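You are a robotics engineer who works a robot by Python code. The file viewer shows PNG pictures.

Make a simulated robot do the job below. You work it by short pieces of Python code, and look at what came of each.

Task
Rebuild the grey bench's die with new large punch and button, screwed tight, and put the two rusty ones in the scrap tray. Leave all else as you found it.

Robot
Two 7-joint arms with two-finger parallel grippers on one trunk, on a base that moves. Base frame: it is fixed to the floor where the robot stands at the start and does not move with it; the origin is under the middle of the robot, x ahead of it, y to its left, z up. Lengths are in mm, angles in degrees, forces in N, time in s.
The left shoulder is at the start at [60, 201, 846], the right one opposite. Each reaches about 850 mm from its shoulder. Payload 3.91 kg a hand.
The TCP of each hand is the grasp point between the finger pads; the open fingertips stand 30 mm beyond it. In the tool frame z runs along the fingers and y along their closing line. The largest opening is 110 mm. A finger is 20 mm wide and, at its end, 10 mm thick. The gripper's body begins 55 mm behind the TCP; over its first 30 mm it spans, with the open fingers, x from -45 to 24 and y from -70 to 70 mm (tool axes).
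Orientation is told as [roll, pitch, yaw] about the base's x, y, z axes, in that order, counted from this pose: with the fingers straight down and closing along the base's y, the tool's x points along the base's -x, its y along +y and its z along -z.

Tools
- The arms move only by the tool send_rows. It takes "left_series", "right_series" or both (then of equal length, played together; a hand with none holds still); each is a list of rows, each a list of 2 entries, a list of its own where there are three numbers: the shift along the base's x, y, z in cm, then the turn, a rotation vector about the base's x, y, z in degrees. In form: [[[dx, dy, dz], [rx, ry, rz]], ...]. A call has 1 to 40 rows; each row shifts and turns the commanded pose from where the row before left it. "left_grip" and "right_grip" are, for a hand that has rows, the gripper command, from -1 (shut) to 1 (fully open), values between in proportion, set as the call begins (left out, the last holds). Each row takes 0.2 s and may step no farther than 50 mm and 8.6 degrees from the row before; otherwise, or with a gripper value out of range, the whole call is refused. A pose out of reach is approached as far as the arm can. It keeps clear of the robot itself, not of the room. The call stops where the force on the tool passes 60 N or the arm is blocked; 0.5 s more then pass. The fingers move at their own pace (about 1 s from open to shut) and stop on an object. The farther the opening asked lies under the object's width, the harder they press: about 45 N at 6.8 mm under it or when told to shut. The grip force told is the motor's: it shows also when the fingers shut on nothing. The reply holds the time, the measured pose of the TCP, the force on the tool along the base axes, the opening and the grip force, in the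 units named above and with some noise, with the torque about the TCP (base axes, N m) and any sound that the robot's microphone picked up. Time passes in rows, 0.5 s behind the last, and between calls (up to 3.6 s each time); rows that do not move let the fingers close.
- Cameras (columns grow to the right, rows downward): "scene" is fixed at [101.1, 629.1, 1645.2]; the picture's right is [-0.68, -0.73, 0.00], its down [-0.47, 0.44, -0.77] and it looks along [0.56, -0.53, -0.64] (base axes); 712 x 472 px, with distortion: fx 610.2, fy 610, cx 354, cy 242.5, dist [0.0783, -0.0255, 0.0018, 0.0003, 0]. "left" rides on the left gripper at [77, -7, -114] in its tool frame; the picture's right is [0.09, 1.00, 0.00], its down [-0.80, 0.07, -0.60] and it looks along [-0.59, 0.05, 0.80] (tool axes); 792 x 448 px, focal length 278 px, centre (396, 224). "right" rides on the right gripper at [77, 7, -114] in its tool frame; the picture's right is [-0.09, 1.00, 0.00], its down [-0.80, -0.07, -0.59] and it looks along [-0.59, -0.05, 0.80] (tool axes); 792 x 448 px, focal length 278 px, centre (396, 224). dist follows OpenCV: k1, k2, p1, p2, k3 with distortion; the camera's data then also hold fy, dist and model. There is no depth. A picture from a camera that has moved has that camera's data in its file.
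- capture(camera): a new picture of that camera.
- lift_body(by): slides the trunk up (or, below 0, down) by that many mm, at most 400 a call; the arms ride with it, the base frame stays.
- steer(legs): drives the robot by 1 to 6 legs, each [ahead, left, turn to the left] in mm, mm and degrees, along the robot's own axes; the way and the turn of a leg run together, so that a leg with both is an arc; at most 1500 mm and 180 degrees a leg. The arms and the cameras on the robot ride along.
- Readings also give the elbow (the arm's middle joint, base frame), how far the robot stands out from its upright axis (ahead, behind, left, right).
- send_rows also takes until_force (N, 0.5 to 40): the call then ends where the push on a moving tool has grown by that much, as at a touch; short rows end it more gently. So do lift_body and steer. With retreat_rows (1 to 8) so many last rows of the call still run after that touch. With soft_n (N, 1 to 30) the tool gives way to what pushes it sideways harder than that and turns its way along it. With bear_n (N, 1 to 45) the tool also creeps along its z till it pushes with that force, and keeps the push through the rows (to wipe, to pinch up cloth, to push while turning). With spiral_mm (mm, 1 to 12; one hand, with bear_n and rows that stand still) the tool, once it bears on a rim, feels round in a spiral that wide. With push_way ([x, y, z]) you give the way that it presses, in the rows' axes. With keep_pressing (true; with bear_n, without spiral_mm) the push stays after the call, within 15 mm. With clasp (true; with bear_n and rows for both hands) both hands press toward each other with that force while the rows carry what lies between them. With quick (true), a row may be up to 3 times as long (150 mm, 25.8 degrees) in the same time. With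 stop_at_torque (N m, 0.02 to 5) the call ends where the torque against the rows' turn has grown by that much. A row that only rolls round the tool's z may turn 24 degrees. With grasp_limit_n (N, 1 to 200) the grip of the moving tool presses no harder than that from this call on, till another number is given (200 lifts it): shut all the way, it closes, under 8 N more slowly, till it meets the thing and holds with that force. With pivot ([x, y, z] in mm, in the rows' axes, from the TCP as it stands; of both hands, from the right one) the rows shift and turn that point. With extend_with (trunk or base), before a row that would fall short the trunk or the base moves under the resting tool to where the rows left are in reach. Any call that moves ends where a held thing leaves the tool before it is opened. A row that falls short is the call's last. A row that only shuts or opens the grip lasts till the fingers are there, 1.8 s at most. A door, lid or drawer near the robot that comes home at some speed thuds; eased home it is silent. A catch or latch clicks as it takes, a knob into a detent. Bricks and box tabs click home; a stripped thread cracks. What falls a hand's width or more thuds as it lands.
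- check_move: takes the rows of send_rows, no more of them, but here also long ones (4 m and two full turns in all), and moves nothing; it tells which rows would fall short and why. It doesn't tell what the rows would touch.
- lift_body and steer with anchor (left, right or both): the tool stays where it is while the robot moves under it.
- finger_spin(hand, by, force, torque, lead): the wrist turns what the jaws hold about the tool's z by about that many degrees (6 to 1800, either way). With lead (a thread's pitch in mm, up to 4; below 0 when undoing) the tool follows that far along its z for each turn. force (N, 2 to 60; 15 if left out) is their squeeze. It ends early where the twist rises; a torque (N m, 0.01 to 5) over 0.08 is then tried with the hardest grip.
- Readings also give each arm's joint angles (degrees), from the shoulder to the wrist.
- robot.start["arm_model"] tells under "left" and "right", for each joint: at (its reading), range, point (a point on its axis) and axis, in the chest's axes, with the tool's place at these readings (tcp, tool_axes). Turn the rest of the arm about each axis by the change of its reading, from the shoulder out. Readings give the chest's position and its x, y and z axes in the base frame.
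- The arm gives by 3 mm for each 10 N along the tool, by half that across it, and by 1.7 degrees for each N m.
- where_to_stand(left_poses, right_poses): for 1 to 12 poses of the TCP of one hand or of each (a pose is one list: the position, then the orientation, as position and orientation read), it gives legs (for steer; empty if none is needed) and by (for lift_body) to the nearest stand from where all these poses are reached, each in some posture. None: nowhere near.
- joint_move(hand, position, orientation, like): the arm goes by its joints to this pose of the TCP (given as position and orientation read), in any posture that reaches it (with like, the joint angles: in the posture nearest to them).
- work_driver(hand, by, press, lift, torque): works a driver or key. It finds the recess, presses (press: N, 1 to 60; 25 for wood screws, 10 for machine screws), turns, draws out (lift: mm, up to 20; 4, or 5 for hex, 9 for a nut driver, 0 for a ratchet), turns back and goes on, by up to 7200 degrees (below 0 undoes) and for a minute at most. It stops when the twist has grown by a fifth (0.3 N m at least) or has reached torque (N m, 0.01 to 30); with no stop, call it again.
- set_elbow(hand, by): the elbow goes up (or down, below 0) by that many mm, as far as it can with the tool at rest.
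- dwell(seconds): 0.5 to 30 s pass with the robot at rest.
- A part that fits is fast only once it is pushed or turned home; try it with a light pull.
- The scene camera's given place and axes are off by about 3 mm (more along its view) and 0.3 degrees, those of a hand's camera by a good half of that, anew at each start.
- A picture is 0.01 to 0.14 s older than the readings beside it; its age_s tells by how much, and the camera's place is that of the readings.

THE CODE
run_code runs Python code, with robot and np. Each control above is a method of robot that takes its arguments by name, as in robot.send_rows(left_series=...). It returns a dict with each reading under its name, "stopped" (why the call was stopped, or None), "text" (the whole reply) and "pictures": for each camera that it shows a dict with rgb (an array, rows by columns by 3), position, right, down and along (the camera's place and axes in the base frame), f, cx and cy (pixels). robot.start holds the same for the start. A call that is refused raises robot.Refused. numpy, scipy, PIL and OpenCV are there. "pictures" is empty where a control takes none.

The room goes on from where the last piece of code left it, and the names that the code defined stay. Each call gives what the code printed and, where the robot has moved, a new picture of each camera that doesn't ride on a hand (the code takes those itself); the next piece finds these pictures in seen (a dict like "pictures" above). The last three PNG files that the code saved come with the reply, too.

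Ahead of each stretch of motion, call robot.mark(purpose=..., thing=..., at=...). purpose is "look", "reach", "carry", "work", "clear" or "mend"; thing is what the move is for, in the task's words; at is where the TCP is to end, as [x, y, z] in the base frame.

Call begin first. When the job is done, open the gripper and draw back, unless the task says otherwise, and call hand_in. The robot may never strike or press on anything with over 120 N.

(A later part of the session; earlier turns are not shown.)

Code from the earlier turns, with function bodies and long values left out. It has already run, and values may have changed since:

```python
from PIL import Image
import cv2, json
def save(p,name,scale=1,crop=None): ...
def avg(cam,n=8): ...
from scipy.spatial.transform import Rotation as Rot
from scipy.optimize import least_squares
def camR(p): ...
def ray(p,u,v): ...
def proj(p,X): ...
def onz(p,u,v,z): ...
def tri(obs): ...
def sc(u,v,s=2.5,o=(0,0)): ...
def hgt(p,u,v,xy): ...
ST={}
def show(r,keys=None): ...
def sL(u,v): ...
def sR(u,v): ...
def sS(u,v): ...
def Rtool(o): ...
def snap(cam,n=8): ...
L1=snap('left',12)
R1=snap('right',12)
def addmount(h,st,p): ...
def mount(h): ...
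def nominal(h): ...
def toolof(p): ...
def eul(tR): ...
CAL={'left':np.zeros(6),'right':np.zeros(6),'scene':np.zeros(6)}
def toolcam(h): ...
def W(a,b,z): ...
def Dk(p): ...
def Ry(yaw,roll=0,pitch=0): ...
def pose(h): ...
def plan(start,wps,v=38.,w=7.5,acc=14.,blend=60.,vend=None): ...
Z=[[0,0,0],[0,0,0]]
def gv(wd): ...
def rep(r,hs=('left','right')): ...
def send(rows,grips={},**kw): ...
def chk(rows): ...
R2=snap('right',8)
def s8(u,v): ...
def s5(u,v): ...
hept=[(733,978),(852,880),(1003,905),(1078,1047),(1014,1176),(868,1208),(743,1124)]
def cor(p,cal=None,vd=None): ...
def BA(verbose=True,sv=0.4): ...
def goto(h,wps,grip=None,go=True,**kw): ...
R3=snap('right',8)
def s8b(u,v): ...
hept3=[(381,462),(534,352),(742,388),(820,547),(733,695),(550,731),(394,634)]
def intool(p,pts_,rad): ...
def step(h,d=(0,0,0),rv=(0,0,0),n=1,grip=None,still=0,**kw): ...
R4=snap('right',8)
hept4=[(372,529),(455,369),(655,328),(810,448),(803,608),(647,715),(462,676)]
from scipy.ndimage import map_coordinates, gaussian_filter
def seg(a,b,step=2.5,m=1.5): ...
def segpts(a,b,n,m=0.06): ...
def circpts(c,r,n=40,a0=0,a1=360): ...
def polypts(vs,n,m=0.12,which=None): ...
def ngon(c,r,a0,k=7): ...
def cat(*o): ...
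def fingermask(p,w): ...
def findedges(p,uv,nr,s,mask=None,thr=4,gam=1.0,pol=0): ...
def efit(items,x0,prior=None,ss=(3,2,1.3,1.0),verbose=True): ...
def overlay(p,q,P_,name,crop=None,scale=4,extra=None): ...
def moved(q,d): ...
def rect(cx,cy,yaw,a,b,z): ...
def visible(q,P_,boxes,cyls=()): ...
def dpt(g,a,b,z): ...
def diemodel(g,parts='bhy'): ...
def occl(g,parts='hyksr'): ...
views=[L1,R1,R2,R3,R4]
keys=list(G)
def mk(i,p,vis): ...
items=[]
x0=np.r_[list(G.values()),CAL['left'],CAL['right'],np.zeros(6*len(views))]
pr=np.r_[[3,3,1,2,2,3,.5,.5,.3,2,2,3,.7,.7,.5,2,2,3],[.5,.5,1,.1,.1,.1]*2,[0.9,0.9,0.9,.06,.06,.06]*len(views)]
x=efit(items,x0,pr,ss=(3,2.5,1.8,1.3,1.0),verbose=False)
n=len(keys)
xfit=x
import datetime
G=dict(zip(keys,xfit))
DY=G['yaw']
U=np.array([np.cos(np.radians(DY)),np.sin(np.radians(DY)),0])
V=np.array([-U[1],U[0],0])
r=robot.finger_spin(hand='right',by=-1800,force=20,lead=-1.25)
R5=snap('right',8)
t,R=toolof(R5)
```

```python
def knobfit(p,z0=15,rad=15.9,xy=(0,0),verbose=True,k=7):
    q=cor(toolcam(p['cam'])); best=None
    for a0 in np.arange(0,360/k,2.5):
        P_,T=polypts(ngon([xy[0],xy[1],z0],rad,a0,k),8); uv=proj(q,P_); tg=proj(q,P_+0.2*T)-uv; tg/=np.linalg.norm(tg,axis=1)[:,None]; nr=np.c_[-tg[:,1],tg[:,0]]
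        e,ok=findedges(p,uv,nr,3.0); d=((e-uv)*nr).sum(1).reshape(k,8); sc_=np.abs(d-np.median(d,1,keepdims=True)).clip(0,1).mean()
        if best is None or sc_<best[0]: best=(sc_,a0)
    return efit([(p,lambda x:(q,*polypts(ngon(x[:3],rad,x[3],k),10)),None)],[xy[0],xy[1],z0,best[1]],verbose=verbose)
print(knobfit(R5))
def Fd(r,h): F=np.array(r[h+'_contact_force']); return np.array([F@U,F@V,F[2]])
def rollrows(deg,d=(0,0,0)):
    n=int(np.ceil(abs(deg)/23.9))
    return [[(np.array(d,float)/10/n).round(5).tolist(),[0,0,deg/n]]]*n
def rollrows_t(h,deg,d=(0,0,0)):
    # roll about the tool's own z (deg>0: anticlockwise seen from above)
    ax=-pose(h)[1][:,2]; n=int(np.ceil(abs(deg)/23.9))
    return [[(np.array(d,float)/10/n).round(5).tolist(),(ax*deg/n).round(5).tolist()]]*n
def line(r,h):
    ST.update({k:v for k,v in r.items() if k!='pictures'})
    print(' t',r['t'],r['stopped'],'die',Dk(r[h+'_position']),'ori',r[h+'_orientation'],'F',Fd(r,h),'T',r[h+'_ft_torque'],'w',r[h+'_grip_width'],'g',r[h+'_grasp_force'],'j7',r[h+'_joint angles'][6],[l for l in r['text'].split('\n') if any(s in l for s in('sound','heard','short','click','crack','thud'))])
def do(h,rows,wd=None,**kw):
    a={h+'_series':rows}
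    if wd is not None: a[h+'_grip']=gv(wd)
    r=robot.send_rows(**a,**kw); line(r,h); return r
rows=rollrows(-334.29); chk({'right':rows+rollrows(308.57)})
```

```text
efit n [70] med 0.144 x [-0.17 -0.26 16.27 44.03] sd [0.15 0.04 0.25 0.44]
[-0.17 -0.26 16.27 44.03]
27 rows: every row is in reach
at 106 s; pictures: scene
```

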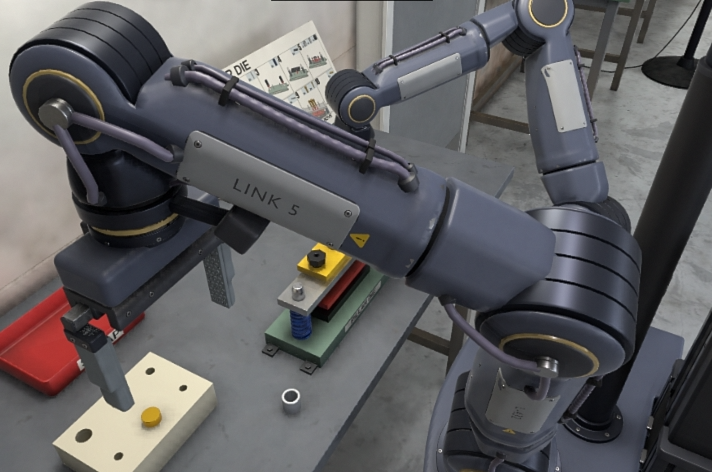

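```python
h='right'
try:
    r=do(h,rollrows(-339.8),41)
    p=snap(h,3); print(knobfit(p,verbose=False),toolof(p)[0],eul(toolof(p)[1]))
    r=do(h,[Z]*3+rollrows(308.57,[0,0,1.07+1.5])+[Z]*2,26.5)
    p=snap(h,3); print(knobfit(p,verbose=False),toolof(p)[0],eul(toolof(p)[1])); save(p,'a.png',5,(240,20,560,260)); print(r['text'])
except robot.Refused as e: print('refused',e)
```

```text
t 109.7 None die [  -1.69  -57.15 1023.5 ] ori [0.1, 0.7, -98.9] F [0.28 0.23 0.6 ] T [0.03, 0.02, -0.01] w 41.4 g 0.0 j7 144.4 []
[-0.09  0.62 15.34 12.7 ] [ 716.78   49.26 1024.17] [  0.08   0.61 -98.92]
 t 113.8 None die [  -1.05  -57.77 1026.3 ] ori [0.0, 0.8, -149.8] F [ 2.35  1.16 -0.3 ] T [0.05, -0.07, 0.0] w 30.6 g 25.9 j7 -144.2 []
[-0.23  0.02 15.45 13.71] [ 716.58   48.2  1026.23] [   0.07    0.87 -149.61]
t: 113.8
left_position: [443.5, 502.7, 1288.2]
left_orientation: [-0.1, 0.1, 17.4]
left_contact_force: [1.1, 0.7, -0.6]
left_mean force: [-0.45, 0.09, -0.12]
left_ft_torque: [0.01, 0.02, 0.0]
left_grip_width: 109.9
left_grasp_force: 0.1
left_joint angles: [11.3, -5.2, 1.0, 65.0, -21.7, 114.8, -20.4]
left_elbow: [216.8, 329.5, 1366.3]
right_position: [716.4, 49.4, 1026.3]
right_orientation: [0.0, 0.8, -149.8]
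right_contact_force: [1.9, 1.8, -0.3]
right_mean force: [1.57, 0.74, -0.2]
right_ft_torque: [0.05, -0.07, 0.0]
right_grip_width: 30.6
right_grasp_force: 25.9
right_joint angles: [10.5, 28.5, 45.1, 100.8, -38.6, 74.0, -144.2]
right_elbow: [591.9, -229.1, 1315.0]
right joints allow a turn about the tool's z of: [340.0, -50.0]
trunk travel left (down, up): [-489.0, 101.0]
robot x, y, heading: [281.9, 20.6, 17.2]
stands out: [522.0, 287.0, 481.0, 407.0]
chest position: [284.2, 23.2, 1044.8]
chest axes: [[0.9542, 0.2992, -0.0015], [-0.2992, 0.9542, -0.0005], [0.0013, 0.001, 1.0]]
at 114 s; pictures: scene, a.png
```

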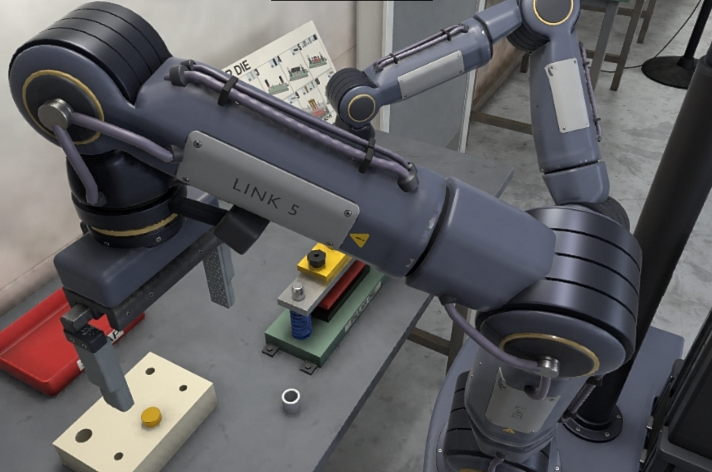

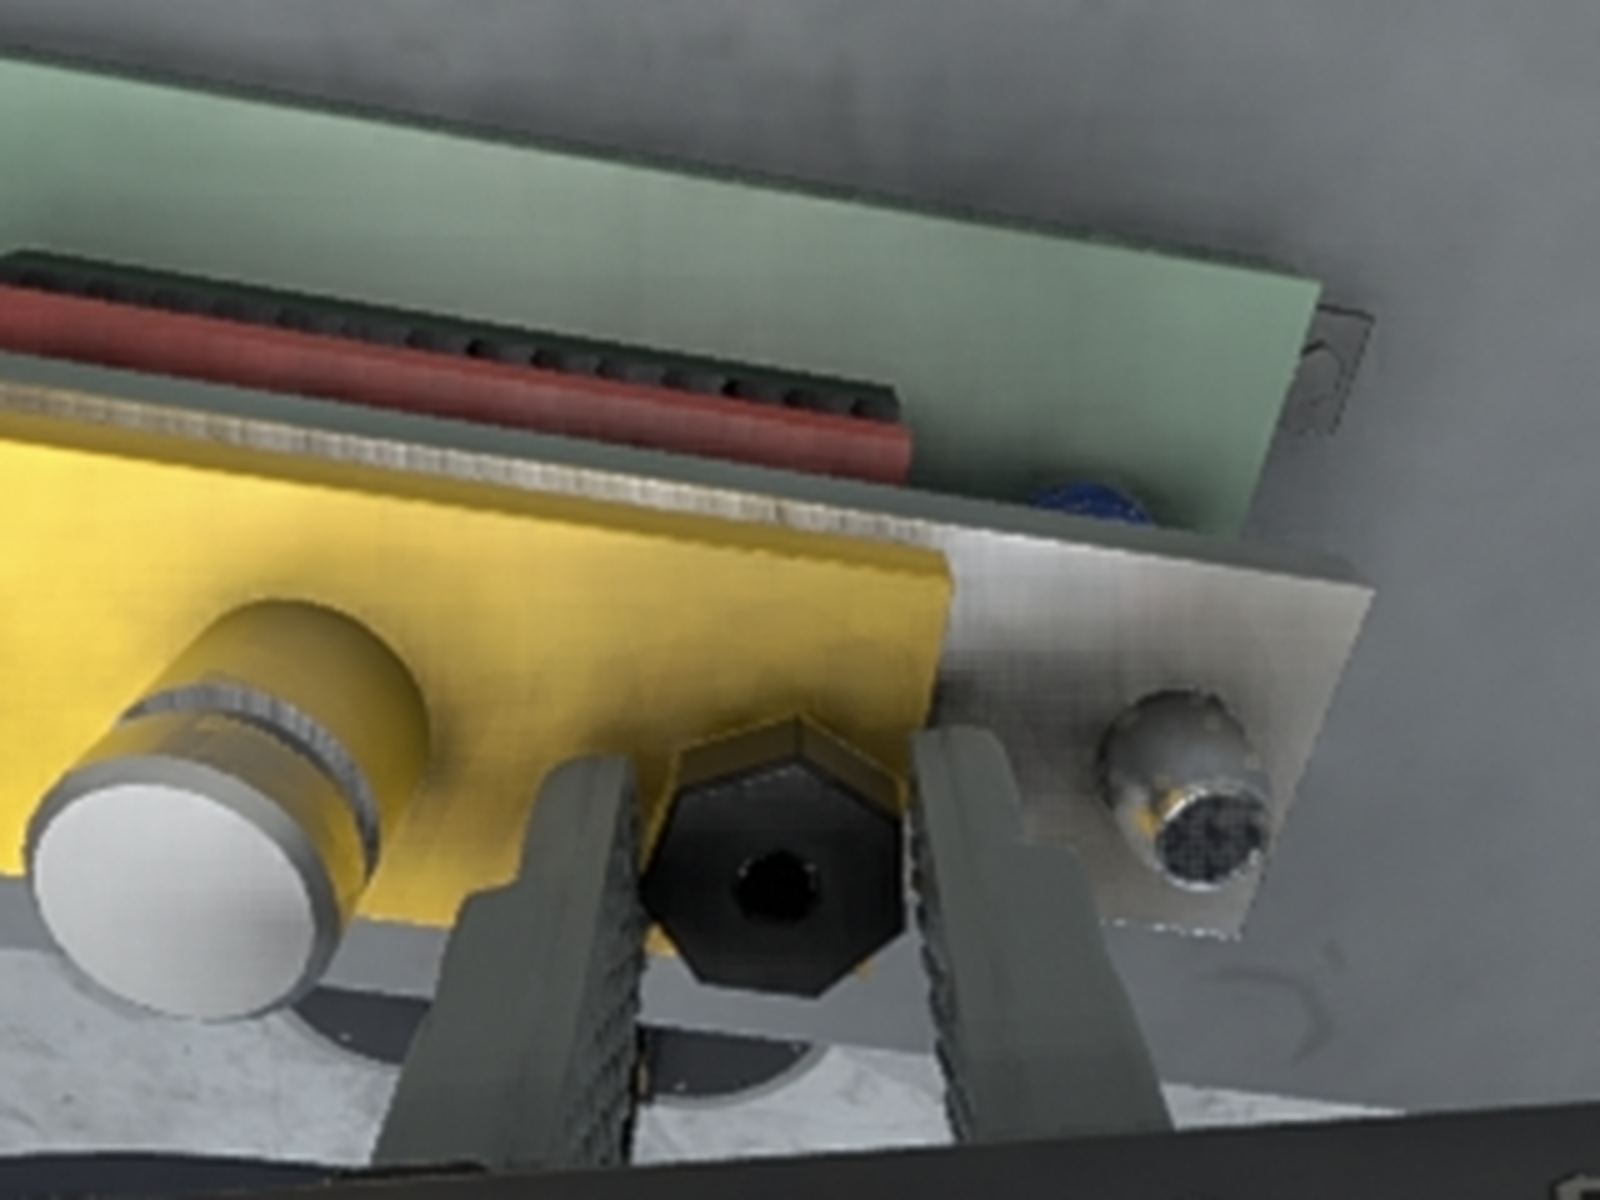

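```python
def locate(p,parts='bhy',occ='hyksr',extra=None,ss=(3,2,1.3,1.0),pr=(1.5,1.5,1.5,.06,.06,.06),cal=None,verbose=True,mask=None):
    q0=cor(p,cal or CAL2); P_,T=diemodel(G,parts)
    if extra is not None: P_,T=cat((P_,T),extra)
    vis=visible(q0,P_,occl(G,occ)); P_,T=P_[vis],T[vis]
    m=fingermask(p,p['w']); 
    if mask is not None: m=m|mask
    d=efit([(p,lambda x:(moved(q0,x),P_,T),m)],np.zeros(6),pr,ss=ss,verbose=False)
    p['q']=moved(q0,d); t,R=toolof(p); p['t']=t+d[:3]; p['R']=Rot.from_rotvec(np.radians(d[3:])).as_matrix()@R; p['used']=P_[efit.dat[0][2]]
    if verbose: print('located n',len(p['used']),'d',d,'tool die',Dk(p['t']),eul(p['R']))
    return p['t']
CAL2={'left':xfit[n:n+6].copy(),'right':xfit[n+6:n+12].copy(),'scene':CAL['scene']}
p['w']=30.6; RK_off=p; locate(RK_off,'b'); locate(RK_off)
r=do(h,[[[0,0,0.2],[0,0,0]]]*3+[Z]*2,until_force=5); print(r['right_mean force'])
p=snap(h,3); p['w']=30.6; print(knobfit(p,verbose=False)); locate(p); save(p,'a.png',5,(240,20,560,260))
```

```text
located n 72 d [ 0.74  1.02 -0.56  0.   -0.   -0.02] tool die [  -0.23  -58.22 1025.66] [   0.07    0.87 -149.63]
located n 197 d [ 0.75  1.41  0.14 -0.15 -0.01 -0.01] tool die [  -0.11  -57.85 1026.36] [   0.2     0.8  -149.63]
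 t 115.0 None die [  -0.25  -57.91 1032.9 ] ori [0.1, 0.7, -149.9] F [ 0.21  0.67 -0.3 ] T [-0.05, 0.01, 0.0] w 30.6 g 26.5 j7 -144.4 []
[0.08, 0.16, -0.03]
[-0.2  -0.   15.44 13.88]
located n 198 d [ 0.57  1.8  -1.27 -0.09 -0.08  0.01] tool die [  -0.05  -58.13 1032.77] [   0.16    0.67 -149.88]
at 115 s; pictures: scene, a.png
```

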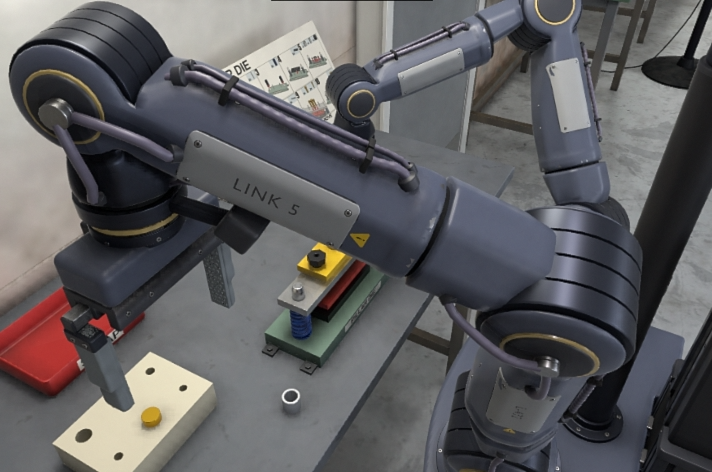

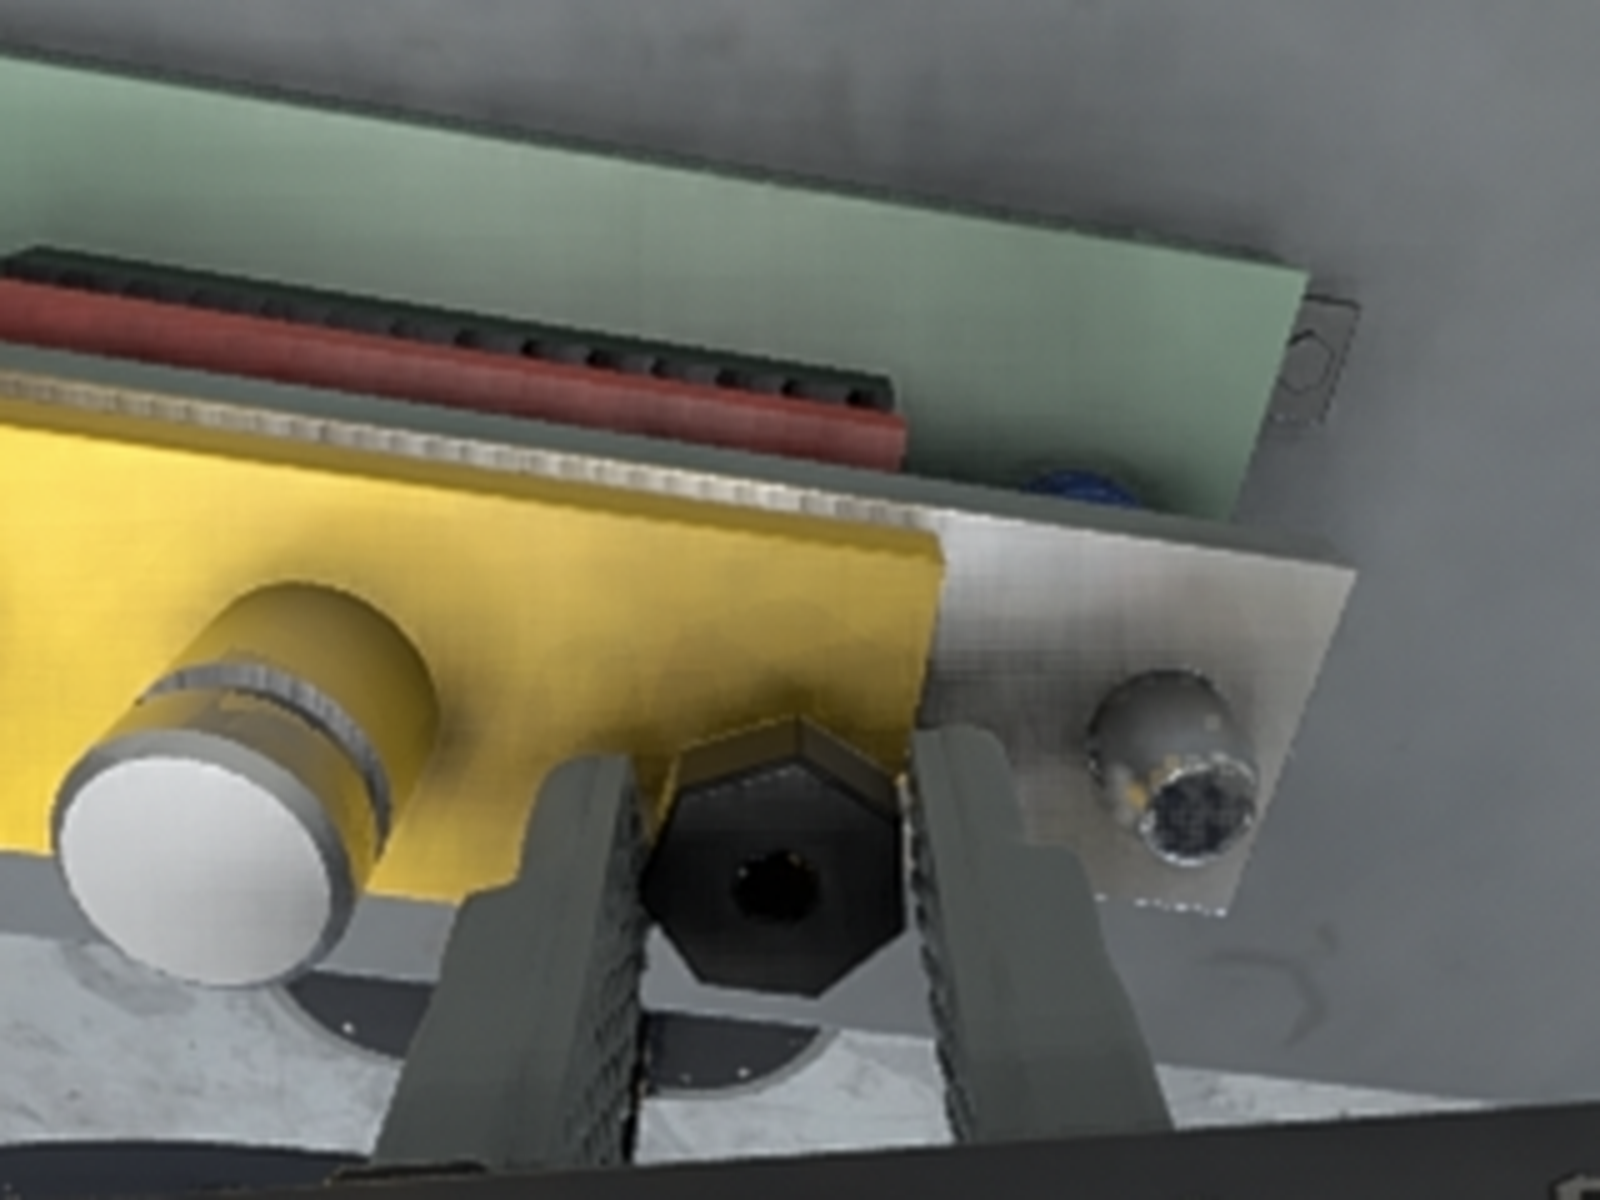

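```python
def two(wr,wl,gr=None,gl=None,go=True,pr={},pl={},dl=0,dr=0,**kw):
    rows={}
    if wr: rows['right']=[Z]*dr+plan(pose('right'),wr,**pr)
    if wl: rows['left']=[Z]*dl+plan(pose('left'),wl,**pl)
    if not go: print({k:len(v) for k,v in rows.items()}); chk(rows); return rows
    g={}
    if gr is not None: g['right']=gr
    if gl is not None: g['left']=gl
    r=send(rows,g,**kw)
    for h in rows: t,R=pose(h); print('   ',h,'cam-pose die',Dk(t),eul(R))
    return r
wr=[(W(0,-58,1070),None,20),(W(-55,-205,1055),Ry(140)),(W(-70,-225,960),Ry(107.2)),(W(-70,-225,892),None)]
wl=[(W(-50,250,1190),Ry(-80)),(W(0,58,1120),Ry(-170)),(W(0,58,1068),Ry(-185))]
rows=two(wr,wl,go=False,pl=dict(w=8.2))
```

```text
{'right': 19, 'left': 28}
28 rows: every row is in reach
at 115 s; pictures: scene
```

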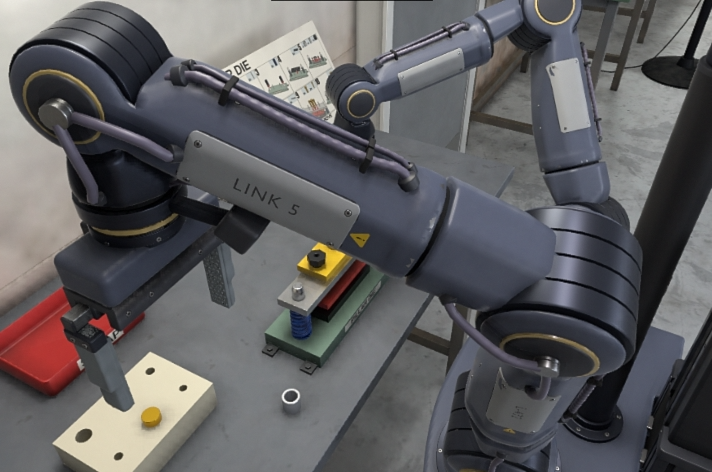

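```python
robot.mark(purpose='carry',thing="the die's right knob",at=W(-70,-225,885).tolist())
two(wr,wl,gl=44,pl=dict(w=8.2))
r=do('right',[[[0,0,-0.15],[0,0,0]]]*9,until_force=3); print(r['text'][-200:])
p=snap('right',4); RK_set=p; print(knobfit(p),Dk(toolof(p)[0])); save(p,'a.png',2)
L2=snap('left',8); L2['w']=44; save(L2,'b.png',2)
```

```text
t 121.7 stopped: None ["left joints allow a turn about the tool's z of: [40.0, -360.0]", "right joints allow a turn about the tool's z of: [330.0, -130.0]"]
  right pos [700.6, -128.4, 890.4] die [ -68.75 -222.93  890.4 ] ori [0.4, 0.1, 107.1] F(die) [ 0.   0.  -0.4] T [-0.02, -0.01, -0.01] w 30.6 g 26.2 
     j [23.3, 19.5, 16.9, 124.4, -40.4, 41.9, -65.4] elb [543.8, -267.6, 1327.9]
  left pos [681.1, 159.9, 1068.6] die [  -2.07   58.22 1068.6 ] ori [0.2, -0.4, 175.1] F(die) [ 0.68  0.52 -0.4 ] T [-0.03, 0.04, 0.03] w 44.2 g 0.0 
     j [-12.9, 33.1, 33.1, 87.9, -31.9, 80.9, -148.5] elb [434.4, 343.5, 1325.8]
    right cam-pose die [ -68.6  -223.31  890.91] [  0.34   0.11 107.03]
    left cam-pose die [  -2.71   57.31 1068.74] [  0.07  -0.47 175.07]
 t 123.5 stopped in row 6 (right hand): the force on the tool changed by as much as was asked; the commanded pose now lies on the row's line, as far along as the tool got die [ -71.82 -222.72  884.9 ] ori [0.4, 0.1, 107.1] F [0.46 0.48 0.1 ] T [0.0, -0.01, -0.02] w 30.6 g 26.2 j7 -64.5 []
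, 0.9542, 0.0006], [0.0018, 0.0, 1.0]]
stopped in row 6 (right hand): the force on the tool changed by as much as was asked; the commanded pose now lies on the row's line, as far along as the tool got
efit n [56] med 0.098 x [-1.26 -0.11 16.72 13.15] sd [0.19 0.04 0.28 0.49]
[-1.26 -0.11 16.72 13.15] [ -69.07 -223.2   884.51]
at 124 s; pictures: scene, a.png, b.png
```

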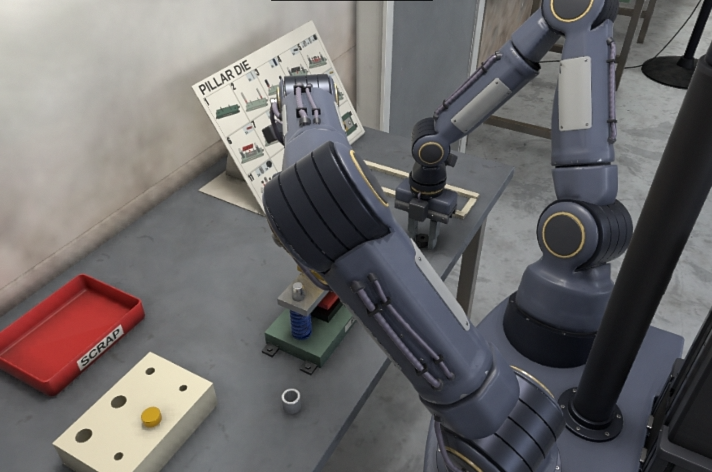

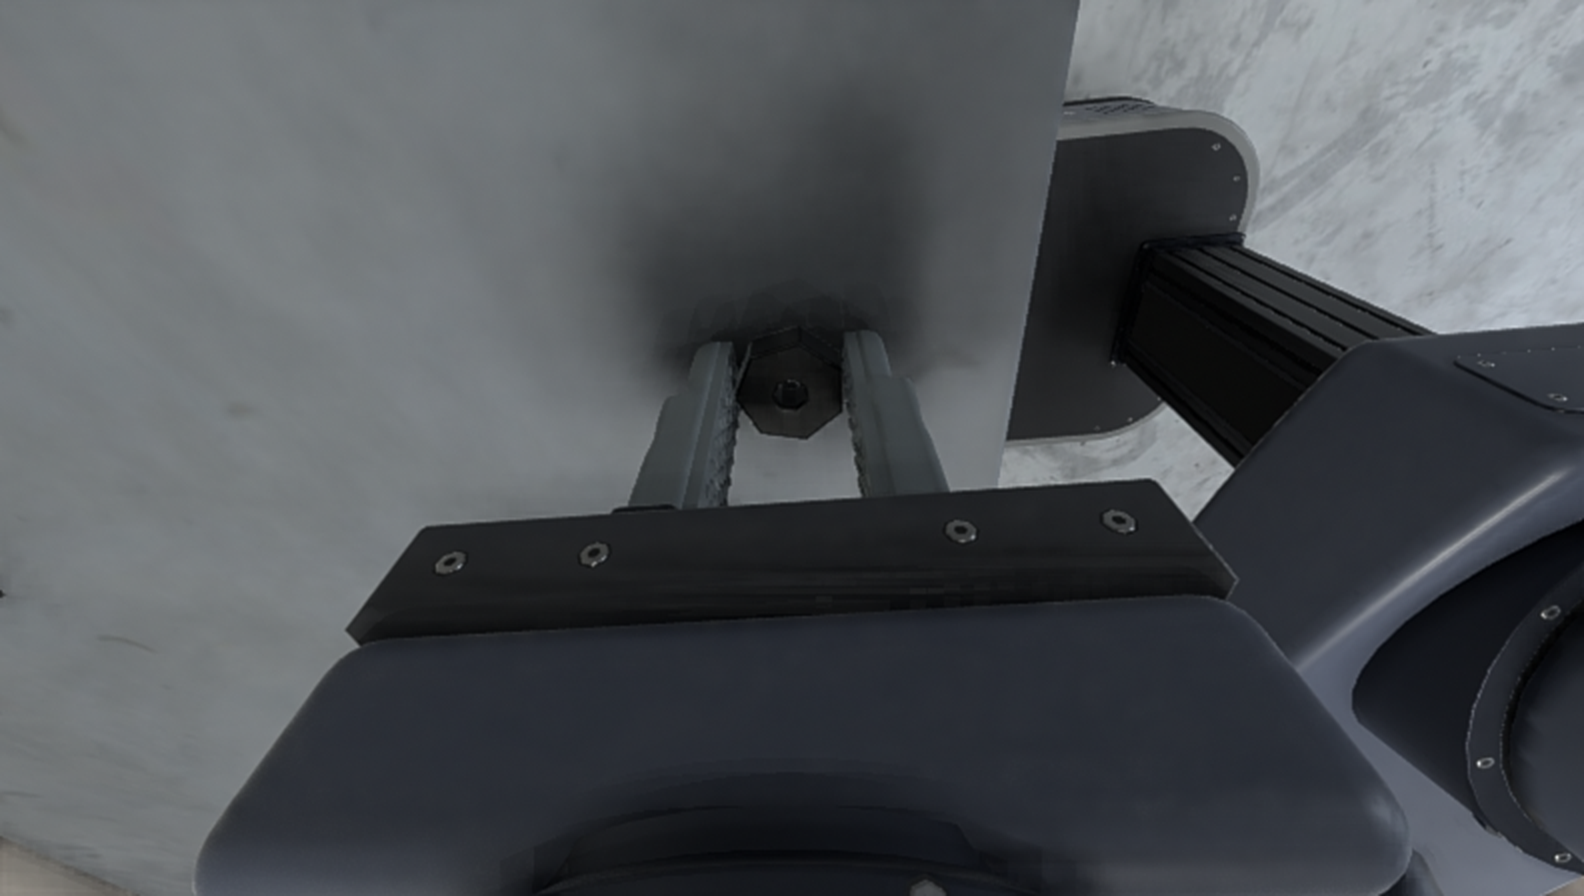

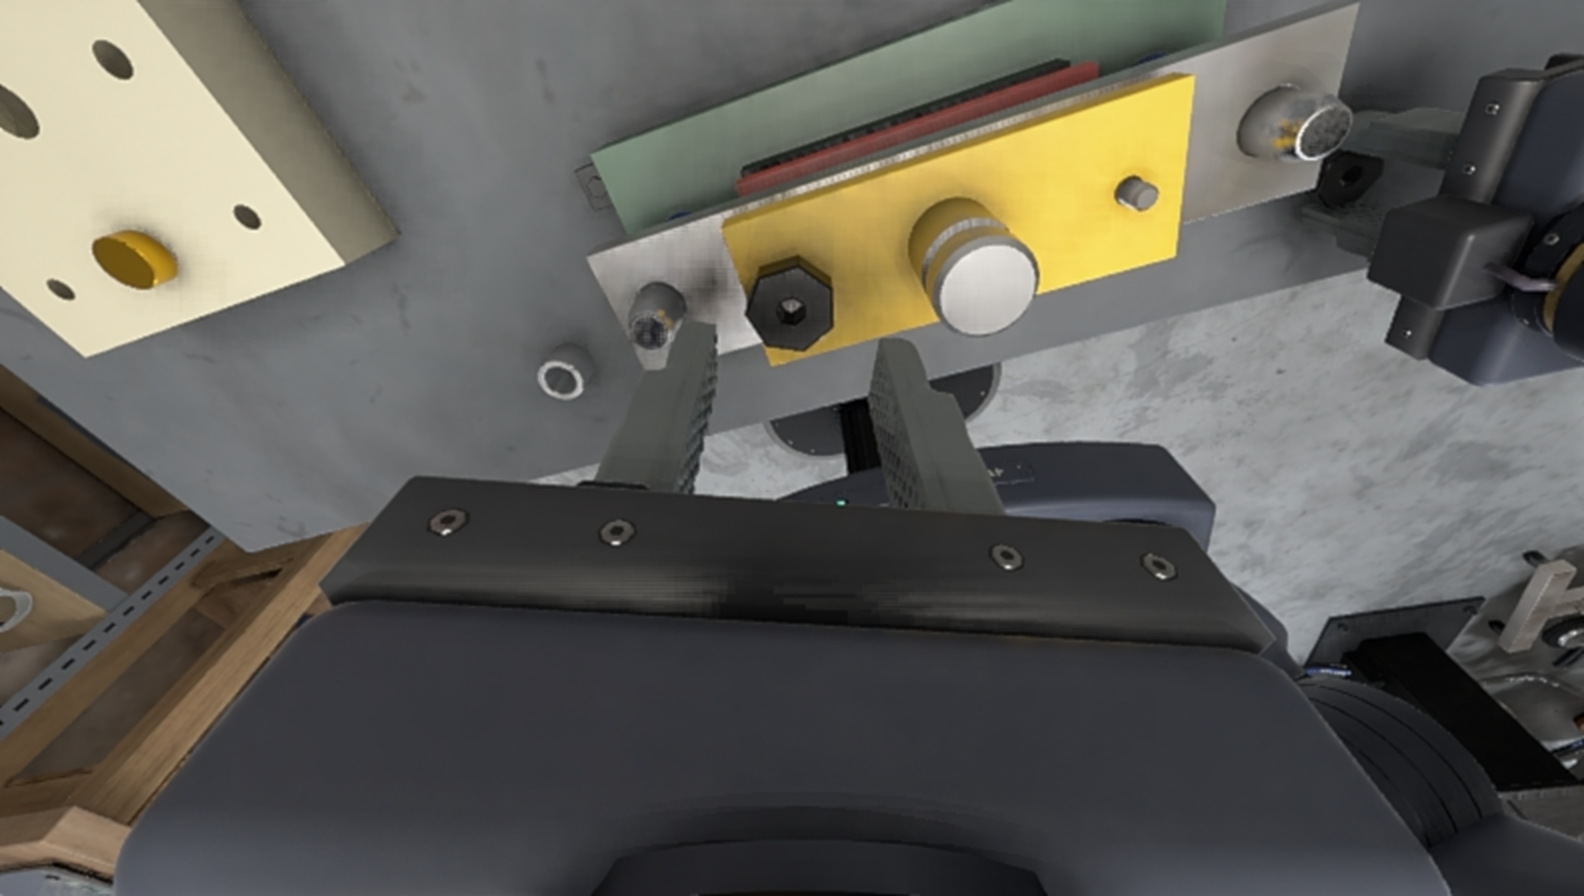

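```python
locate(L2); overlay(L2,L2['q'],L2['used'],'a.png',(270,0,700,220),4)
save(L2,'b.png',10,(330,120,470,230))
kx=efit([(L2,lambda x:(L2['q'],*polypts(ngon(x[:3],15.9,x[3]),10)),None)],[*W(0,58,1003.8),0],verbose=False)
best=[]
for a0 in range(0,51,5):
    kx=efit([(L2,lambda x:(L2['q'],*polypts(ngon(x[:3],15.9,x[3]),10)),None)],[*W(0,58,1003.8),a0],[2,2,0.5,10],verbose=False); best.append((Dk(kx[:3]),kx[3]))
print(best)
```

```text
located n 143 d [-1.46 -0.4  -0.28  0.12 -1.31  0.11] tool die [  -4.32   57.49 1068.59] [ -0.16   0.81 175.18]
[(array([   3.44,   57.21, 1014.4 ]), np.float64(-0.15916702385725884)), (array([   3.73,   56.53, 1015.19]), np.float64(-8.511717178893587)), (array([   3.37,   57.23, 1014.24]), np.float64(-0.00419709989989378)), (array([   2.35,   56.98, 1012.31]), np.float64(15.640382665323854)), (array([   2.89,   56.91, 1014.16]), np.float64(25.21063050375645)), (array([   4.19,   56.34, 1016.54]), np.float64(43.09474226532369)), (array([   3.09,   57.08, 1013.48]), np.float64(35.16857355060154)), (array([  -2.06,   58.59, 1003.76]), np.float64(42.94882898940635)), (array([   0.84,   57.83, 1003.93]), np.float64(42.54988264148791)), (array([   0.84,   57.83, 1003.92]), np.float64(42.583486871997636)), (array([   3.66,   56.54, 1015.01]), np.float64(43.243453903817645))]
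at 124 s; pictures: a.png, b.png
```

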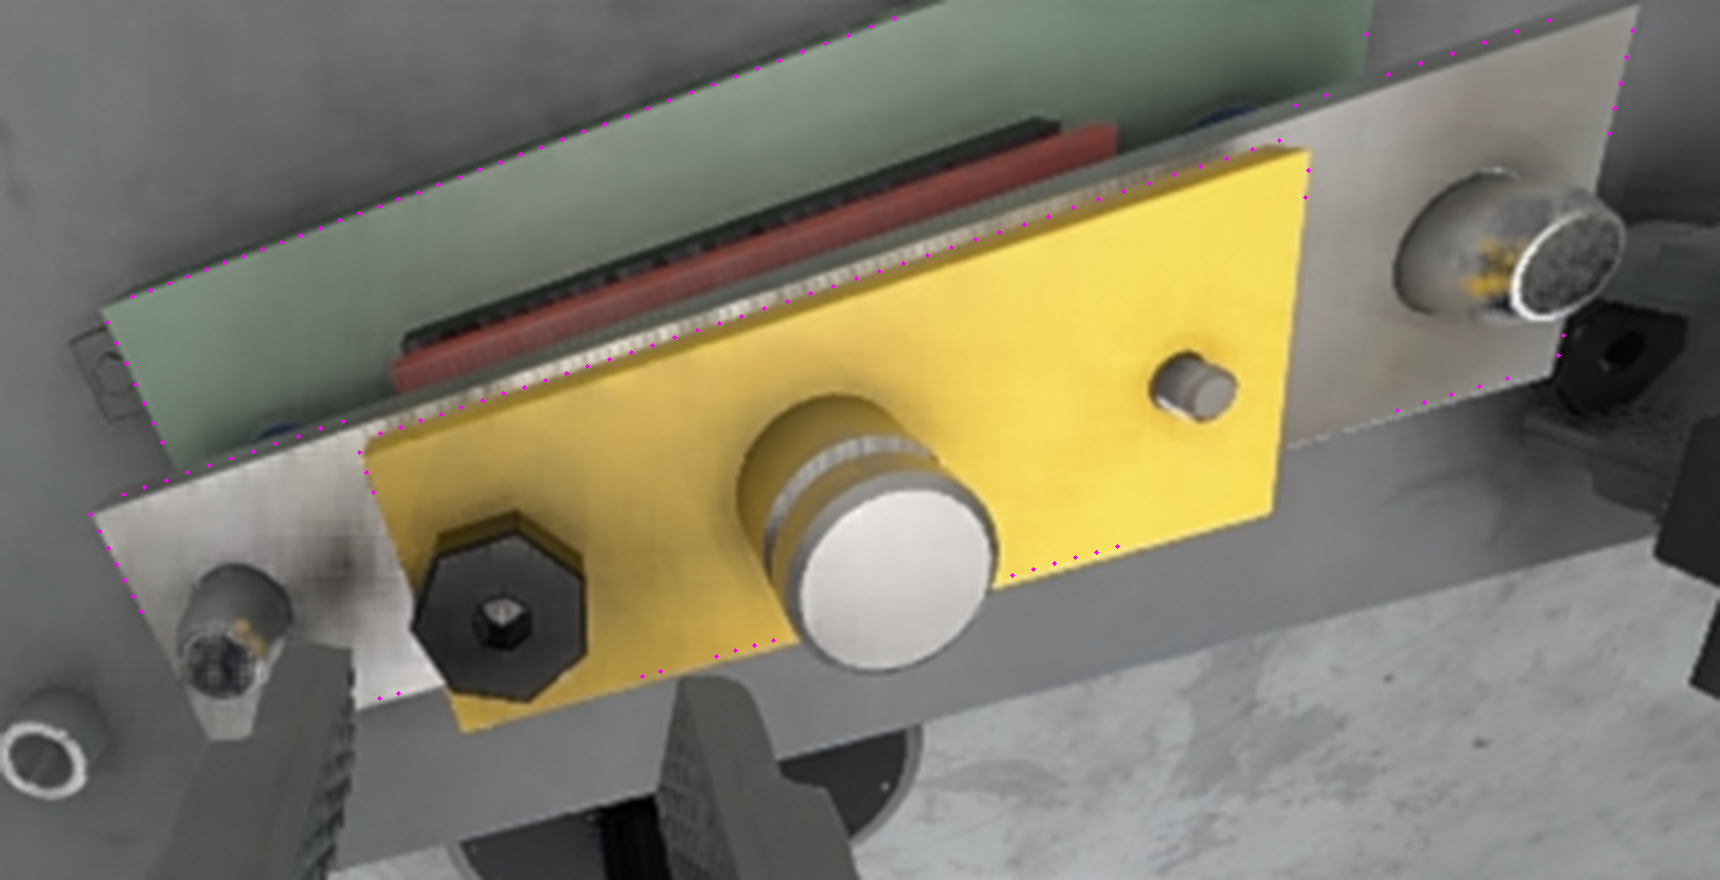

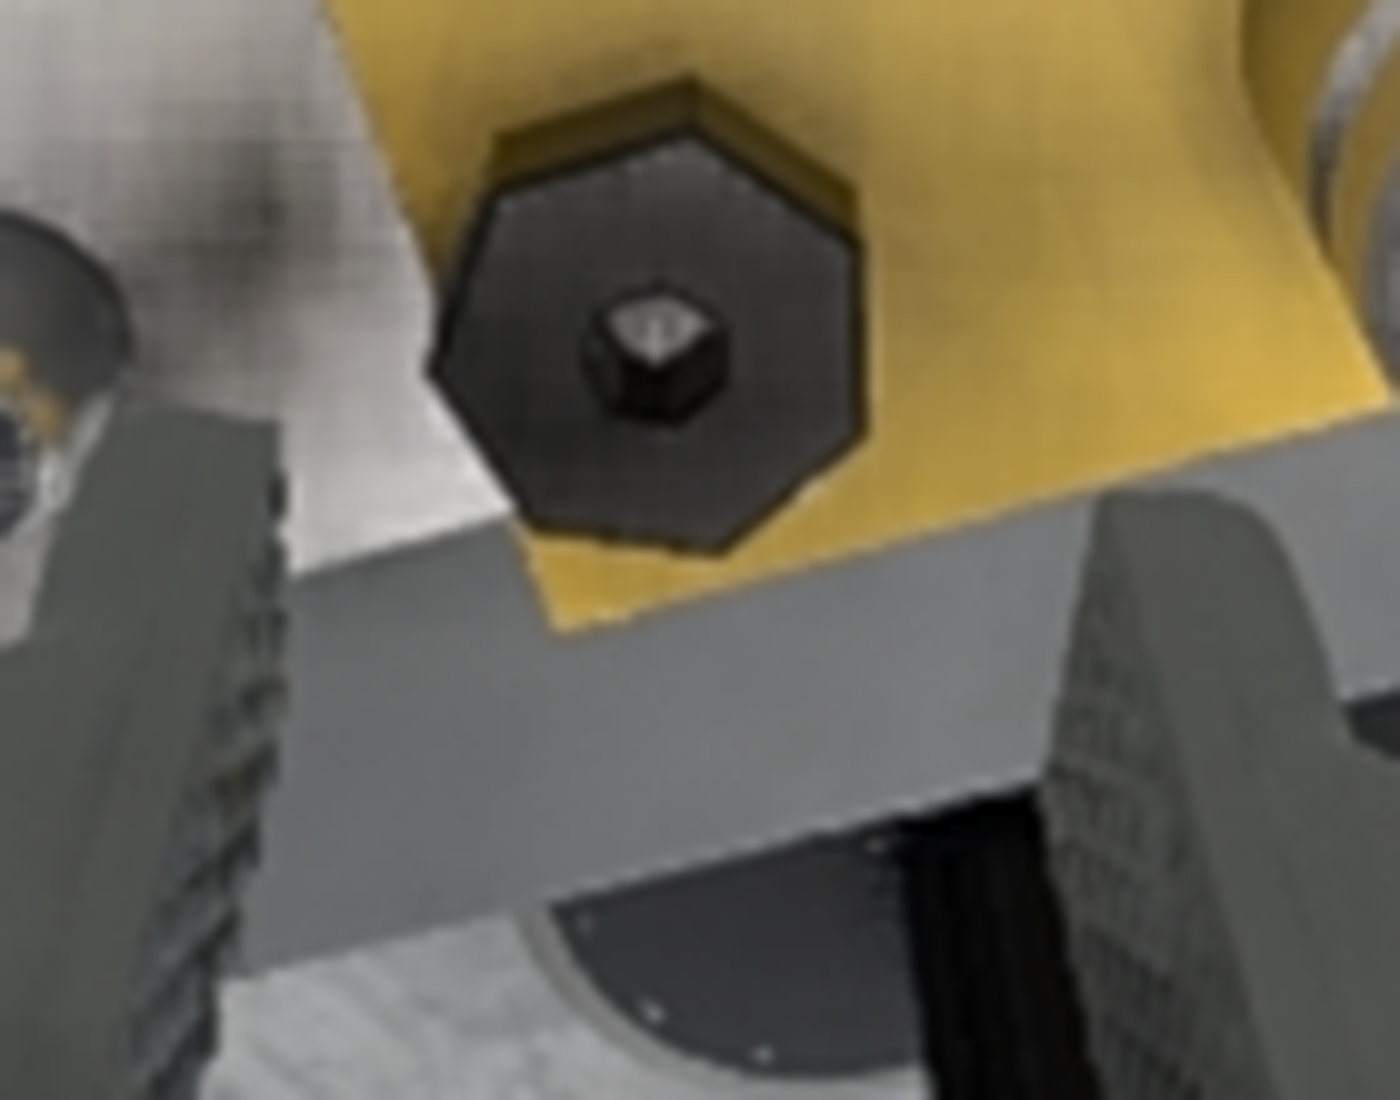

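```python
def efit(items,x0,prior=None,ss=(3,2,1.3,1.0),verbose=True,xinit=None,more=None):
    x00=np.array(x0,float); x=x00.copy() if xinit is None else np.array(xinit,float)
    for s in ss:
        dat=[]
        for p,fn,mask in items:
            q,P_,T=fn(x); uv=proj(q,P_); tg=proj(q,P_+0.2*T)-uv; tg/=np.linalg.norm(tg,axis=1)[:,None]; nr=np.c_[-tg[:,1],tg[:,0]]
            e,ok=findedges(p,uv,nr,s,mask); dat.append((e,nr,ok))
        sg=max(0.25,s/4)
        def f(x):
            res=[]
            for (p,fn,mask),(e,nr,ok) in zip(items,dat):
                q,P_,T=fn(x); r_=(((proj(q,P_)-e)*nr).sum(1))[ok]/sg; res.append(np.sign(r_)*np.sqrt(np.log1p(r_*r_)))
            if prior is not None: res.append((x-x00)/np.array(prior))
            if more is not None: res.append(more(x))
            return np.concatenate(res)
        sol=least_squares(f,x,max_nfev=25); x=sol.x
    try: sd=np.sqrt(np.diag(np.linalg.inv(sol.jac.T@sol.jac)))
    except: sd=None
    efit.med=float(np.median(np.abs(sol.fun))*0.25); efit.sd=sd
    if verbose: print('efit n',[int(d[2].sum()) for d in dat],'med',round(efit.med,3),'x',x,'sd',sd)
    efit.dat=dat; return x
def gradscore(p,q,P_,T,mask=None):
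    if 'gx' not in p:
        g=np.dstack([gaussian_filter(p['flt'][...,k],0.8) for k in range(3)]); p['gy'],p['gx']=np.gradient(g,axis=(0,1))
    uv=proj(q,P_); tg=proj(q,P_+0.2*T)-uv; tg/=np.linalg.norm(tg,axis=1)[:,None]
    H_,W_=p['rgb'].shape[:2]; ok=(uv[:,0]>2)&(uv[:,0]<W_-2)&(uv[:,1]>2)&(uv[:,1]<H_-2)
    m=(uv-0.5).astype(np.float32)
    gx=cv2.remap(p['gx'],m[None,:,0],m[None,:,1],cv2.INTER_LINEAR)[0]; gy=cv2.remap(p['gy'],m[None,:,0],m[None,:,1],cv2.INTER_LINEAR)[0]
    if mask is not None: ii=np.clip(np.round(m).astype(int),0,[W_-1,H_-1]); ok&=mask[ii[:,1],ii[:,0]]==0
    return (np.sqrt(np.linalg.norm(-gx*tg[:,1:2]+gy*tg[:,0:1],axis=1))*ok).sum()
def coarse(p,q0,P_,T,m,rng=3.0,st=0.75):
    g=np.arange(-rng,rng+0.01,st); best=(-1,None); q=dict(q0); o=np.array(q0['position'])
    for a in g:
        for b in g:
            for c in g[::2]:
                q['position']=o+[a,b,c]; s=gradscore(p,q,P_,T,m)*(1-0.002*(a*a+b*b+c*c))
                if s>best[0]: best=(s,np.array([a,b,c]))
    return best[1]
def locate(p,parts='bhy',occ='hyksr',extra=None,ss=(1.5,1.2,1.0),pr=(1.5,1.5,1.5,.05,.05,.05),cal=None,verbose=True,mask=None,rng=3.0):
    q0=cor(p,cal or CAL2); P_,T=diemodel(G,parts) if parts else extra
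    if extra is not None and parts: P_,T=cat((P_,T),extra)
    vis=visible(q0,P_,occl(G,occ)); P_,T=P_[vis],T[vis]
    m=fingermask(p,p['w']); 
    if mask is not None: m=m|mask
    d0=coarse(p,q0,P_,T,m,rng)
    d=efit([(p,lambda x:(moved(q0,x),P_,T),m)],np.zeros(6),pr,ss=ss,verbose=False,xinit=np.r_[d0,0,0,0])
    p['d']=d; p['q']=moved(q0,d); t,R=toolof(p); p['t']=t+d[:3]; p['R']=Rot.from_rotvec(np.radians(d[3:])).as_matrix()@R; p['used']=P_[efit.dat[0][2]]
    if verbose: print('located n',len(p['used']),'med',round(efit.med,3),'d',d,'sd',efit.sd[:3],'tool die',Dk(p['t']),eul(p['R']))
    return p['t']
locate(L2,rng=4.5); overlay(L2,L2['q'],L2['used'],'a.png',(270,0,700,220),4)
for p in (L1,R1,R2,R3,R4,R5,RK_off): locate(p)
```

```text
located n 145 med 0.104 d [ 2.81  0.37  0.57 -0.07 -0.02  0.07] sd [0.08 0.11 0.1 ] tool die [  -0.02   56.97 1069.44] [  0.14  -0.46 175.14]
located n 258 med 0.093 d [ 0.23 -0.59  0.1   0.    0.02  0.  ] sd [0.34 0.23 0.39] tool die [-127.33  456.94 1287.92] [-0.11  0.14 17.48]
located n 234 med 0.127 d [-0.46  0.58  0.24 -0.01 -0.04  0.01] sd [0.25 0.3  0.23] tool die [-113.06   48.09 1278.32] [-0.04  0.06 17.35]
located n 195 med 0.067 d [-0.41 -0.79 -0.35 -0.02  0.    0.02] sd [0.07 0.07 0.1 ] tool die [  -2.48  -57.42 1070.11] [-0.08 -0.02 59.69]
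located n 151 med 0.081 d [ 0.17  0.63 -0.51 -0.   -0.   -0.05] sd [0.05 0.04 0.09] tool die [  -0.76  -58.19 1018.03] [-0.02  0.12 60.22]
located n 97 med 0.046 d [ 0.38  0.11  0.75 -0.01  0.01 -0.01] sd [0.06 0.22 0.17] tool die [   0.08  -57.89 1020.61] [   0.23   -0.37 -119.4 ]
located n 100 med 0.082 d [ 1.63  0.63 -0.42  0.02 -0.03  0.  ] sd [0.06 0.22 0.17] tool die [   0.11  -57.98 1024.57] [   0.23    0.47 -118.96]
located n 198 med 0.125 d [ 0.75  1.27 -0.   -0.08  0.   -0.02] sd [0.05 0.09 0.08] tool die [  -0.14  -57.98 1026.22] [   0.14    0.83 -149.64]
at 124 s; pictures: a.png
```

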